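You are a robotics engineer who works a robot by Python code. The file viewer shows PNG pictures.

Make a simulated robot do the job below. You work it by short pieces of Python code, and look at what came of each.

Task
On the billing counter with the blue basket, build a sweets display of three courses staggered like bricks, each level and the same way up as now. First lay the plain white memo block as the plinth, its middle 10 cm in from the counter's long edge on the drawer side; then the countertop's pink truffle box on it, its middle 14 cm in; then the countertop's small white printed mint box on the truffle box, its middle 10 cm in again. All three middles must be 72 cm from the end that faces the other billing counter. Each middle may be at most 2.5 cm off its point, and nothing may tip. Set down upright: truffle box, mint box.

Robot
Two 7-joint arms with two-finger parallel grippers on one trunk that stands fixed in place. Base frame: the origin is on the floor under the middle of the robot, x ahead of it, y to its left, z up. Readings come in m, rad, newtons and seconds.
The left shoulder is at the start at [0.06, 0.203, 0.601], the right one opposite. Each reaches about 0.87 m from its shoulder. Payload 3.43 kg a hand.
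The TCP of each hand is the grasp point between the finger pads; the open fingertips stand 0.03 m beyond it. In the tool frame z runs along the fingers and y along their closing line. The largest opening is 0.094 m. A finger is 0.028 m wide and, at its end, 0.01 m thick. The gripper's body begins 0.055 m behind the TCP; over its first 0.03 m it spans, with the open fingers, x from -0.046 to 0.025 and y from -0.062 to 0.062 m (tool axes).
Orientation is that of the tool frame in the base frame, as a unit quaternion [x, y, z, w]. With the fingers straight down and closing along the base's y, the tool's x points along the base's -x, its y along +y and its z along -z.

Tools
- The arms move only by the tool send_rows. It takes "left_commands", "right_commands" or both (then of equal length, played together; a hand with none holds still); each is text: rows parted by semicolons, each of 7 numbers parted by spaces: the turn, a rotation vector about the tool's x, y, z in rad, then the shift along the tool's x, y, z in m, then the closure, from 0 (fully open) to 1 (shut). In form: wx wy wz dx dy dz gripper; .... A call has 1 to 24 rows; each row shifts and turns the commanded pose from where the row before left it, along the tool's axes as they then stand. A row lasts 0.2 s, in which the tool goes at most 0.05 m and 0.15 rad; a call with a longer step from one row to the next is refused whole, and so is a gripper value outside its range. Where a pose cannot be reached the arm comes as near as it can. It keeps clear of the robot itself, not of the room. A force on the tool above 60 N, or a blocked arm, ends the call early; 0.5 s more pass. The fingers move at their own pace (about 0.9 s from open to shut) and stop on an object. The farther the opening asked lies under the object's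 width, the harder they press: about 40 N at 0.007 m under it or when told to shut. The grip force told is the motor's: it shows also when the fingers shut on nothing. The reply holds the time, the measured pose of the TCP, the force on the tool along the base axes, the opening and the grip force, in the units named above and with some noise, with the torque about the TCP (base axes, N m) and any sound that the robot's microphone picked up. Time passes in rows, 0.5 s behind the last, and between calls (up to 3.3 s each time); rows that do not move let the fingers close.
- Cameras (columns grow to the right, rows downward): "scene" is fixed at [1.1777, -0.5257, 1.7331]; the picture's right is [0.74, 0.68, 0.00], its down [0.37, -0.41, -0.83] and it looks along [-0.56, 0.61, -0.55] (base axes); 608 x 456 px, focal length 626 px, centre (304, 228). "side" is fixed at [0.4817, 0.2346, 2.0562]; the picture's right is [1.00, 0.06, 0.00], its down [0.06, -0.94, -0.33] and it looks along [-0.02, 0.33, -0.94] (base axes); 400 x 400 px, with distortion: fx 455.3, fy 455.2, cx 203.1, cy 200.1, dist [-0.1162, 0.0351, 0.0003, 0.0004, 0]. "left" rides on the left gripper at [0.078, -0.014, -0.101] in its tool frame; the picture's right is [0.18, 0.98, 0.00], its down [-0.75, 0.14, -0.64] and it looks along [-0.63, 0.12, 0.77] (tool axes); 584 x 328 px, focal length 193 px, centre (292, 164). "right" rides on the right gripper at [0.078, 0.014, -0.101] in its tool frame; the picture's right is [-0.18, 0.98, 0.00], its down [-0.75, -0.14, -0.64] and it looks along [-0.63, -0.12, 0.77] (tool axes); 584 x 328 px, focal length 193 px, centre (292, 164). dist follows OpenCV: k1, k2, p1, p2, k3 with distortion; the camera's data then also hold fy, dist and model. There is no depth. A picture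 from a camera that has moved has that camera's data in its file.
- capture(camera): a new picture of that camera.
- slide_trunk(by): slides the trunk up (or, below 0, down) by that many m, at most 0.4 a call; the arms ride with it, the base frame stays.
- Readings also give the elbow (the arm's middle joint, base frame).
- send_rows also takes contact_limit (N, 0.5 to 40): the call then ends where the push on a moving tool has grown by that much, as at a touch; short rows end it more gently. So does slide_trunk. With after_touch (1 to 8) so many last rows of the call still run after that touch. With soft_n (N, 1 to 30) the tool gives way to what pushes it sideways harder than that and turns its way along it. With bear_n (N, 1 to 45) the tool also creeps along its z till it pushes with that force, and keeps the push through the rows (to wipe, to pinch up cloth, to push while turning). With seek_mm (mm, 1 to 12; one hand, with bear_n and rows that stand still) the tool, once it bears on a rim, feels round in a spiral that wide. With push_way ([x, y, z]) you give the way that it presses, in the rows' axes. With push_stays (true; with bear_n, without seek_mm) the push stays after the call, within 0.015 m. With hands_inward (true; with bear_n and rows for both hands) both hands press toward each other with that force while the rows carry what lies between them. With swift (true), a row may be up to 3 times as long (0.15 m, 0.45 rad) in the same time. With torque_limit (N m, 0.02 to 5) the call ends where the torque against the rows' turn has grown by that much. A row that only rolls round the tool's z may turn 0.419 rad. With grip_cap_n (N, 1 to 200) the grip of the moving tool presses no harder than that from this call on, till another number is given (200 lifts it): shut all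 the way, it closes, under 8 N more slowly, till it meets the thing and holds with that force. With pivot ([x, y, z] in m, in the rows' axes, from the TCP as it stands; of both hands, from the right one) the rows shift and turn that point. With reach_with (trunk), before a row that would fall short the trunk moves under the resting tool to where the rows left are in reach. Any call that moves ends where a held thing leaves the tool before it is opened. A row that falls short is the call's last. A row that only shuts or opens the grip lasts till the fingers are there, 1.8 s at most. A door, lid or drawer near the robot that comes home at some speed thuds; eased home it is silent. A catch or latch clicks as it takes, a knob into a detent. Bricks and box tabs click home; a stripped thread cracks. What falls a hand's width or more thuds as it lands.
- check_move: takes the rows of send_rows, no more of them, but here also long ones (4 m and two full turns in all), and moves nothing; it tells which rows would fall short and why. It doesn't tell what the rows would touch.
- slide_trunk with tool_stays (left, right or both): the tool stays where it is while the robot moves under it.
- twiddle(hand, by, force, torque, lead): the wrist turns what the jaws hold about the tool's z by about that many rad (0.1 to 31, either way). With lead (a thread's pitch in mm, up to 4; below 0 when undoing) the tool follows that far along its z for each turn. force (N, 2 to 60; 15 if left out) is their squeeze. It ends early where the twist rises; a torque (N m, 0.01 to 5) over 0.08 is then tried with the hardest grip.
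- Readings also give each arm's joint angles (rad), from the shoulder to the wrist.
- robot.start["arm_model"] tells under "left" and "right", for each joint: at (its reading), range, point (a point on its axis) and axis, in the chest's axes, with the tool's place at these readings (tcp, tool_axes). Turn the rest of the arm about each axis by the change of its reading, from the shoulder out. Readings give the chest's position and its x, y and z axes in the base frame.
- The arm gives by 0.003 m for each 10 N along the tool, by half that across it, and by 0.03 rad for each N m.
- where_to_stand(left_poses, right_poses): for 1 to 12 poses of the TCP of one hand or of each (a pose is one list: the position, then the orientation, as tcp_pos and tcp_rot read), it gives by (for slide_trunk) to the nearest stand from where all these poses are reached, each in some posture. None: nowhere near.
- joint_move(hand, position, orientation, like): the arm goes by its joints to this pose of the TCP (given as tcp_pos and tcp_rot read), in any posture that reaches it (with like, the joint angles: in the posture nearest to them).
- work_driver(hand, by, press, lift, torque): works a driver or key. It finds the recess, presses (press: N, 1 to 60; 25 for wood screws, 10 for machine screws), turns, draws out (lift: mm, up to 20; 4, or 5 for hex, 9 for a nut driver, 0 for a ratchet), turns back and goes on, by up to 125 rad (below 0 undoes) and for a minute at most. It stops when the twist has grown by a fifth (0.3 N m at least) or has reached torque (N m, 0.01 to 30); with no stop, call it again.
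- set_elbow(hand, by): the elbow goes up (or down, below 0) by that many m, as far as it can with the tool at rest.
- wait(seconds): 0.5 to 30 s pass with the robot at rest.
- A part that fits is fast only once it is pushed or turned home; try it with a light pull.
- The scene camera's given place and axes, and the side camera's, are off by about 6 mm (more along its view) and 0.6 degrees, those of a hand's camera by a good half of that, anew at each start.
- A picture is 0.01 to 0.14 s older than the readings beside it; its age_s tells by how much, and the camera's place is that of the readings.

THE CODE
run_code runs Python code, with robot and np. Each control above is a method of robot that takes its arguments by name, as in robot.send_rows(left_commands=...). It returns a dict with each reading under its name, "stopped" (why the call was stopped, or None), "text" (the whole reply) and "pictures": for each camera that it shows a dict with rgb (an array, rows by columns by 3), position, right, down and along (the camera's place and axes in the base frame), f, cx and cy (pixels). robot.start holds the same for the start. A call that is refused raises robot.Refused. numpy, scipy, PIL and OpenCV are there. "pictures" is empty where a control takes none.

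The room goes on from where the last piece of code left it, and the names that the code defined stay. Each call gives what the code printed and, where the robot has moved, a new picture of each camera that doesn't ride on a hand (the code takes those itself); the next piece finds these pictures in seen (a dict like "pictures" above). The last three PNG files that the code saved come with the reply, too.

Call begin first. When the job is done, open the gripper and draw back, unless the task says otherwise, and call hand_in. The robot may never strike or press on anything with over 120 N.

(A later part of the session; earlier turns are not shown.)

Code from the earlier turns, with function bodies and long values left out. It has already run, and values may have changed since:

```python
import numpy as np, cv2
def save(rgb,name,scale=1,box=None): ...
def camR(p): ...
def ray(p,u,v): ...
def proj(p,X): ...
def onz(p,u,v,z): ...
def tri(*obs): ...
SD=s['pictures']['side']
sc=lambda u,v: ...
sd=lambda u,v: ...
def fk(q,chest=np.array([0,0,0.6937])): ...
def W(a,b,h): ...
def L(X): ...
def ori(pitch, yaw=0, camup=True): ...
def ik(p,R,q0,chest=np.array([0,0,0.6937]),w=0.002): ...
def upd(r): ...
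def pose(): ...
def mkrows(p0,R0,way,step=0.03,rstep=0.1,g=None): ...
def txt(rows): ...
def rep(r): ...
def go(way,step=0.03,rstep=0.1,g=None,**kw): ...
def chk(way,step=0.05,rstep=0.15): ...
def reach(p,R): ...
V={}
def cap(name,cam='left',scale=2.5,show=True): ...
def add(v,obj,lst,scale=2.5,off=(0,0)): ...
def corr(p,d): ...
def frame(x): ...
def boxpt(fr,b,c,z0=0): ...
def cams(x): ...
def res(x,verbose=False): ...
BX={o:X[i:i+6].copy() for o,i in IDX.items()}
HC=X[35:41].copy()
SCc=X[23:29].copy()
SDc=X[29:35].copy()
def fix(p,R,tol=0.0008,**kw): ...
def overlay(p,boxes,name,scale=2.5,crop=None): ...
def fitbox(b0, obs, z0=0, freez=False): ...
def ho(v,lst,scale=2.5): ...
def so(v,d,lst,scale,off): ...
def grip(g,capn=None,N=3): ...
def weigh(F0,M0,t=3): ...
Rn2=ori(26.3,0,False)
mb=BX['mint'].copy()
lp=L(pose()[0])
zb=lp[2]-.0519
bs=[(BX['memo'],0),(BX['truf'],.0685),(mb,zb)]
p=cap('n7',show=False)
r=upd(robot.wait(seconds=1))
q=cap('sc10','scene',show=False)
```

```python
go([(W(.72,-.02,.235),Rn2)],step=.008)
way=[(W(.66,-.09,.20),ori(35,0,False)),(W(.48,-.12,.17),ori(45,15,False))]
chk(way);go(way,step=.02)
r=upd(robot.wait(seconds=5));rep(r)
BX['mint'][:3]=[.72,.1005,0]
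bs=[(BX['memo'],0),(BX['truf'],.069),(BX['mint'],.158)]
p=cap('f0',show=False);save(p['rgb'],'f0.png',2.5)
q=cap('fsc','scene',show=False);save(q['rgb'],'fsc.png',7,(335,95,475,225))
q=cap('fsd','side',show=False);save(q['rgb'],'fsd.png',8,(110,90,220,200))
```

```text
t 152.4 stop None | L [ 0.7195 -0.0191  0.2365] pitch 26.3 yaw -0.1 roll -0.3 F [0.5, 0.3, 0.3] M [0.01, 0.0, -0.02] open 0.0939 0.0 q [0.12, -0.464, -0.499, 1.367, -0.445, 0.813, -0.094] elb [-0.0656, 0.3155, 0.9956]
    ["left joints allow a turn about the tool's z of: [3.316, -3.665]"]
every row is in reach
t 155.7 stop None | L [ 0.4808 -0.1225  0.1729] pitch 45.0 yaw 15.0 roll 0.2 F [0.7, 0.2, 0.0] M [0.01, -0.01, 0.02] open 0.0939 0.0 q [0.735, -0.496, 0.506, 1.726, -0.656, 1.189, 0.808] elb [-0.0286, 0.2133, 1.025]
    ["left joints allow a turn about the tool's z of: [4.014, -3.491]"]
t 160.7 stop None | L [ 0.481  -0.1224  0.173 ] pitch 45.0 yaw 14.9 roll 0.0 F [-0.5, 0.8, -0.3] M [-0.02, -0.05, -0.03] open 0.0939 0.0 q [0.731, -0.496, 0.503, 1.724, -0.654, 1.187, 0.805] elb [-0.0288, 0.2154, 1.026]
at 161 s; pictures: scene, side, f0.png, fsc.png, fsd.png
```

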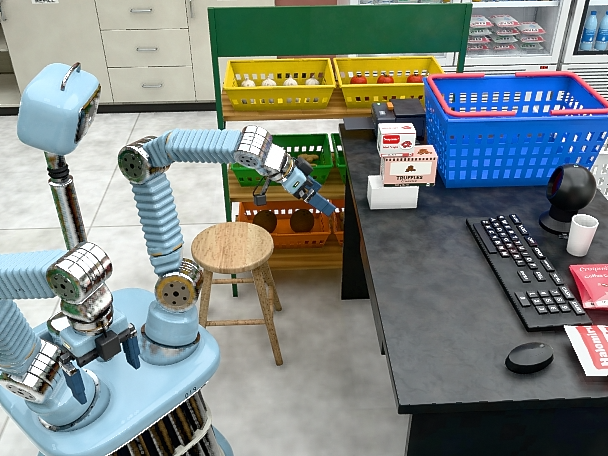

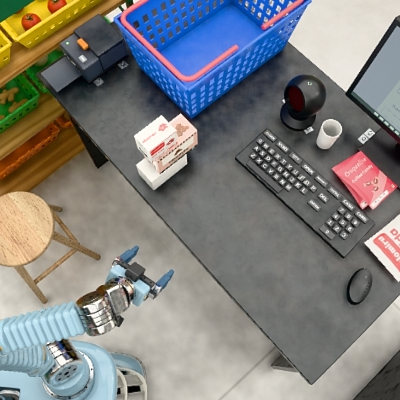

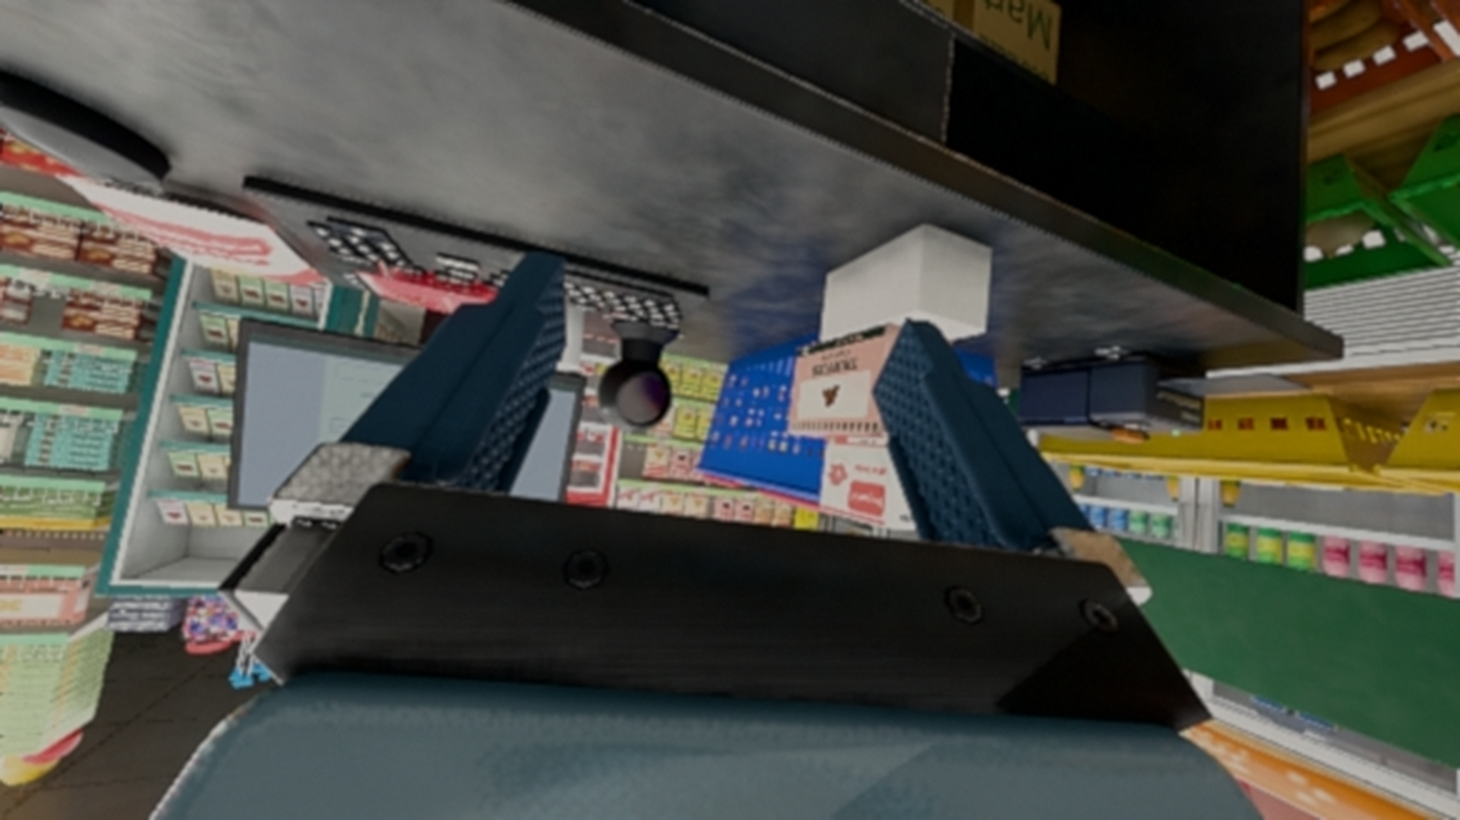

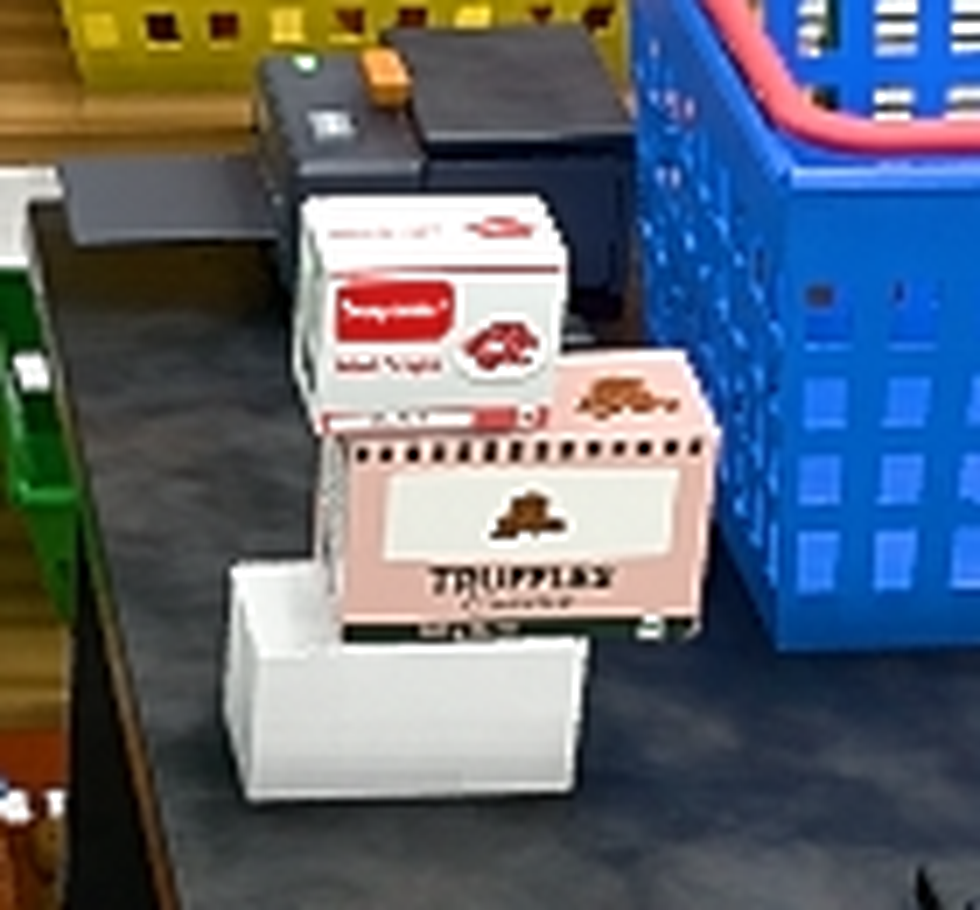

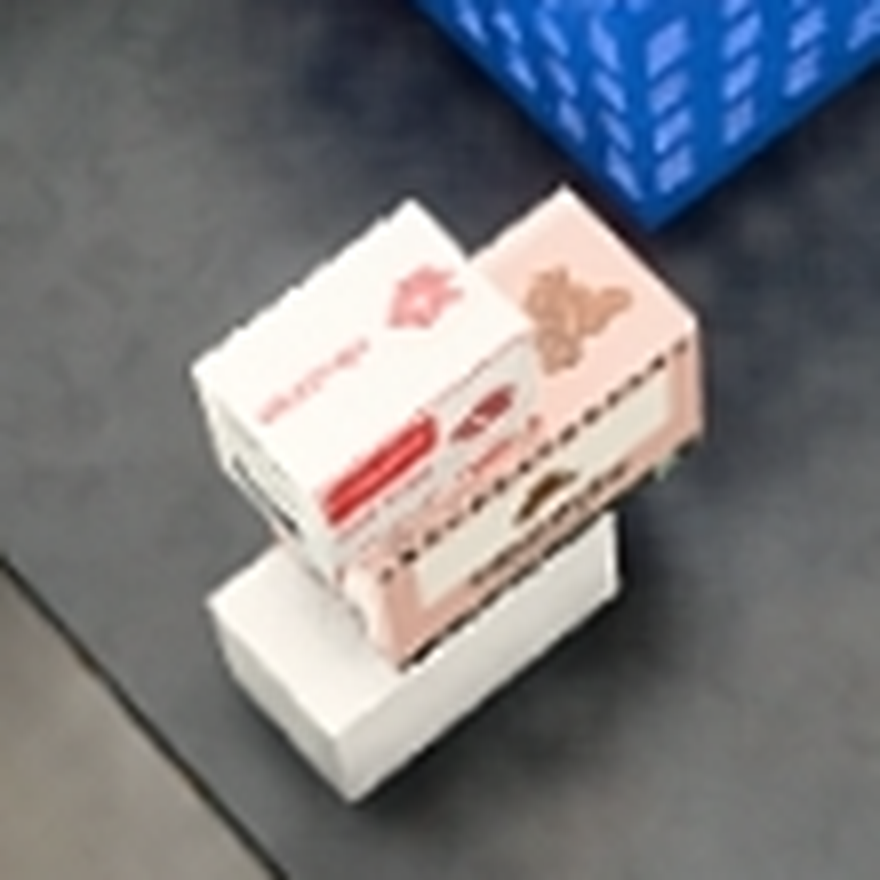

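```python
S_=lambda l:so('fsc',SCc,l,7,(335,95));D_=lambda l:so('fsd',SDc,l,8,(110,90))
print('memo');fitbox(BX['memo'],S_([((-1,-1,0),(248,801)),((-1,1,0),(573,793)),((1,-1,1),(231,565)),((-1,1,1),(587,638))])+D_([((1,-1,1),(205,602)),((-1,-1,0),(351,805)),((-1,1,0),(621,593)),((-1,-1,1),(333,735))])+ho('f0',[((-1,-1,0),(925,223)),((1,-1,0),(991,249)),((-1,1,0),(827,274))]),0,True)
print('truffle');fitbox(BX['truf'],S_([((-1,-1,0),(341,643)),((-1,1,0),(700,635)),((-1,1,1),(720,430)),((1,1,1),(684,351))])+D_([((1,1,1),(565,186)),((-1,1,1),(699,322)),((-1,1,0),(704,437)),((-1,-1,0),(400,674))]),.069,True)
print('mint');fitbox(BX['mint'],S_([((1,-1,1),(302,200)),((1,1,1),(540,196)),((-1,1,1),(567,262)),((-1,-1,0),(316,435)),((-1,1,0),(552,427))])+D_([((1,-1,1),(190,368)),((1,1,1),(411,198)),((-1,1,1),(533,327))]),.158,True)
r=upd(robot.wait(seconds=5))
a=cv2.GaussianBlur(np.asarray(SD['rgb']).astype(float),(5,5),1);b=cv2.GaussianBlur(np.asarray(cap('fsd2','side',show=False)['rgb']).astype(float),(5,5),1)
d=np.clip(np.abs(a-b).max(2)*3,0,255)
save(np.hstack([np.asarray(V['fsd2']['rgb']),np.dstack([d]*3)]),'diff.png',1.8)
```

```text
memo
a 0.7183 b 0.1021 yaw -0.09 dz -0.0007 rms 0.54 max 0.97
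truffle
a 0.7210 b 0.1404 yaw -0.47 dz 0.0002 rms 0.17 max 0.33
mint
a 0.7212 b 0.1019 yaw -0.31 dz 0.0006 rms 0.24 max 0.5
at 166 s; pictures: scene, side, diff.png
```

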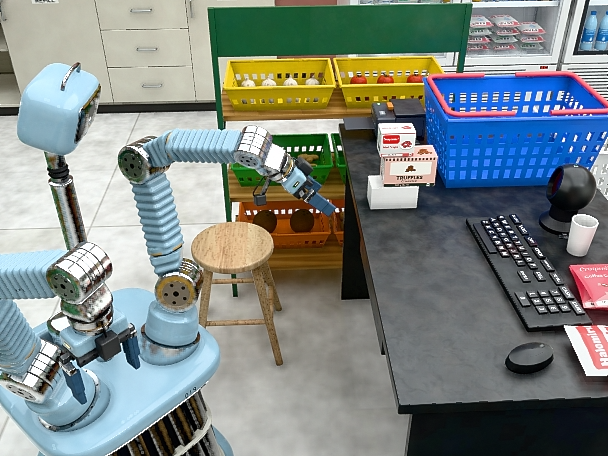

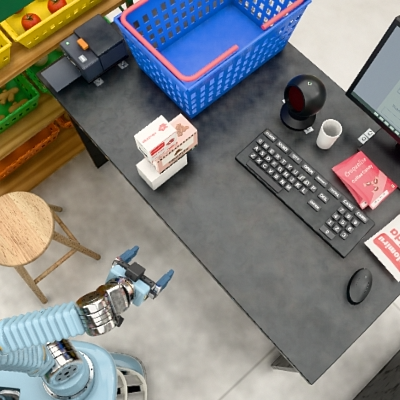

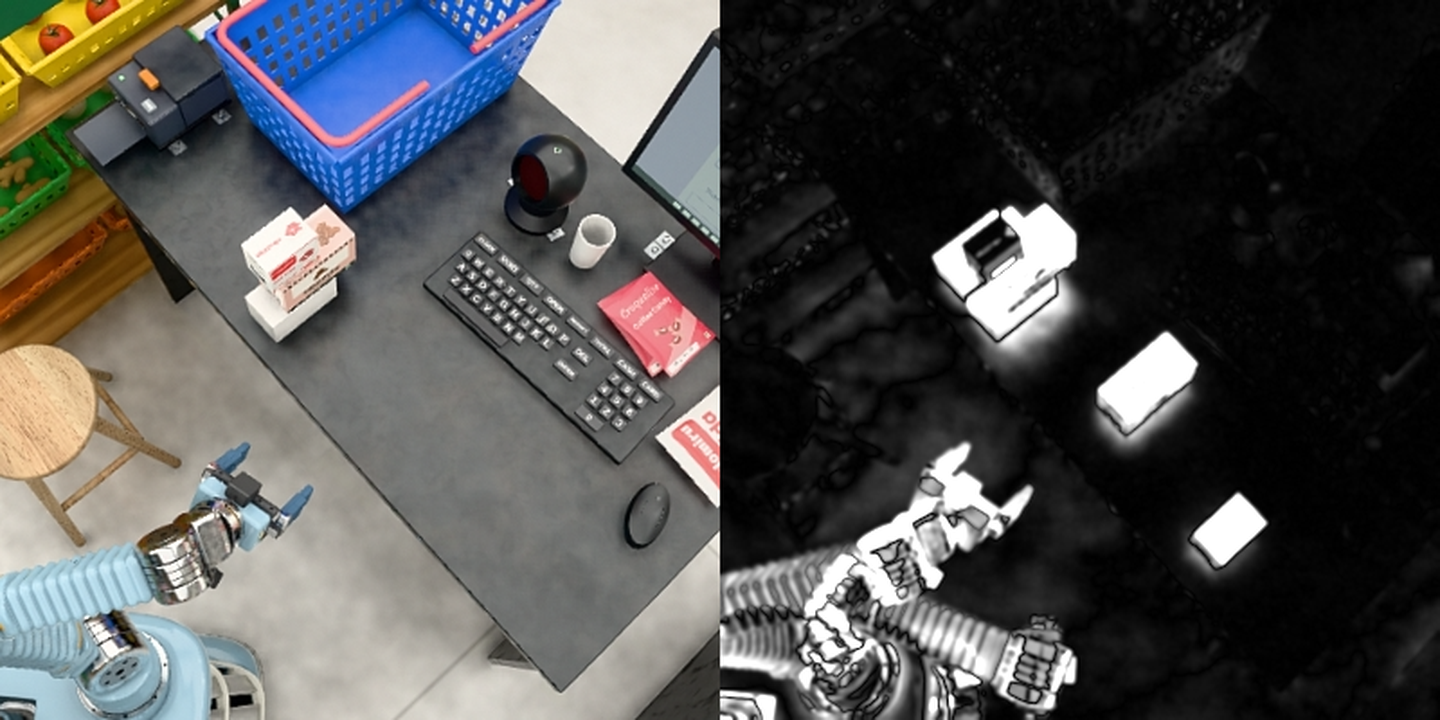

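Request:
hand_in()

```text
Handed in.
```

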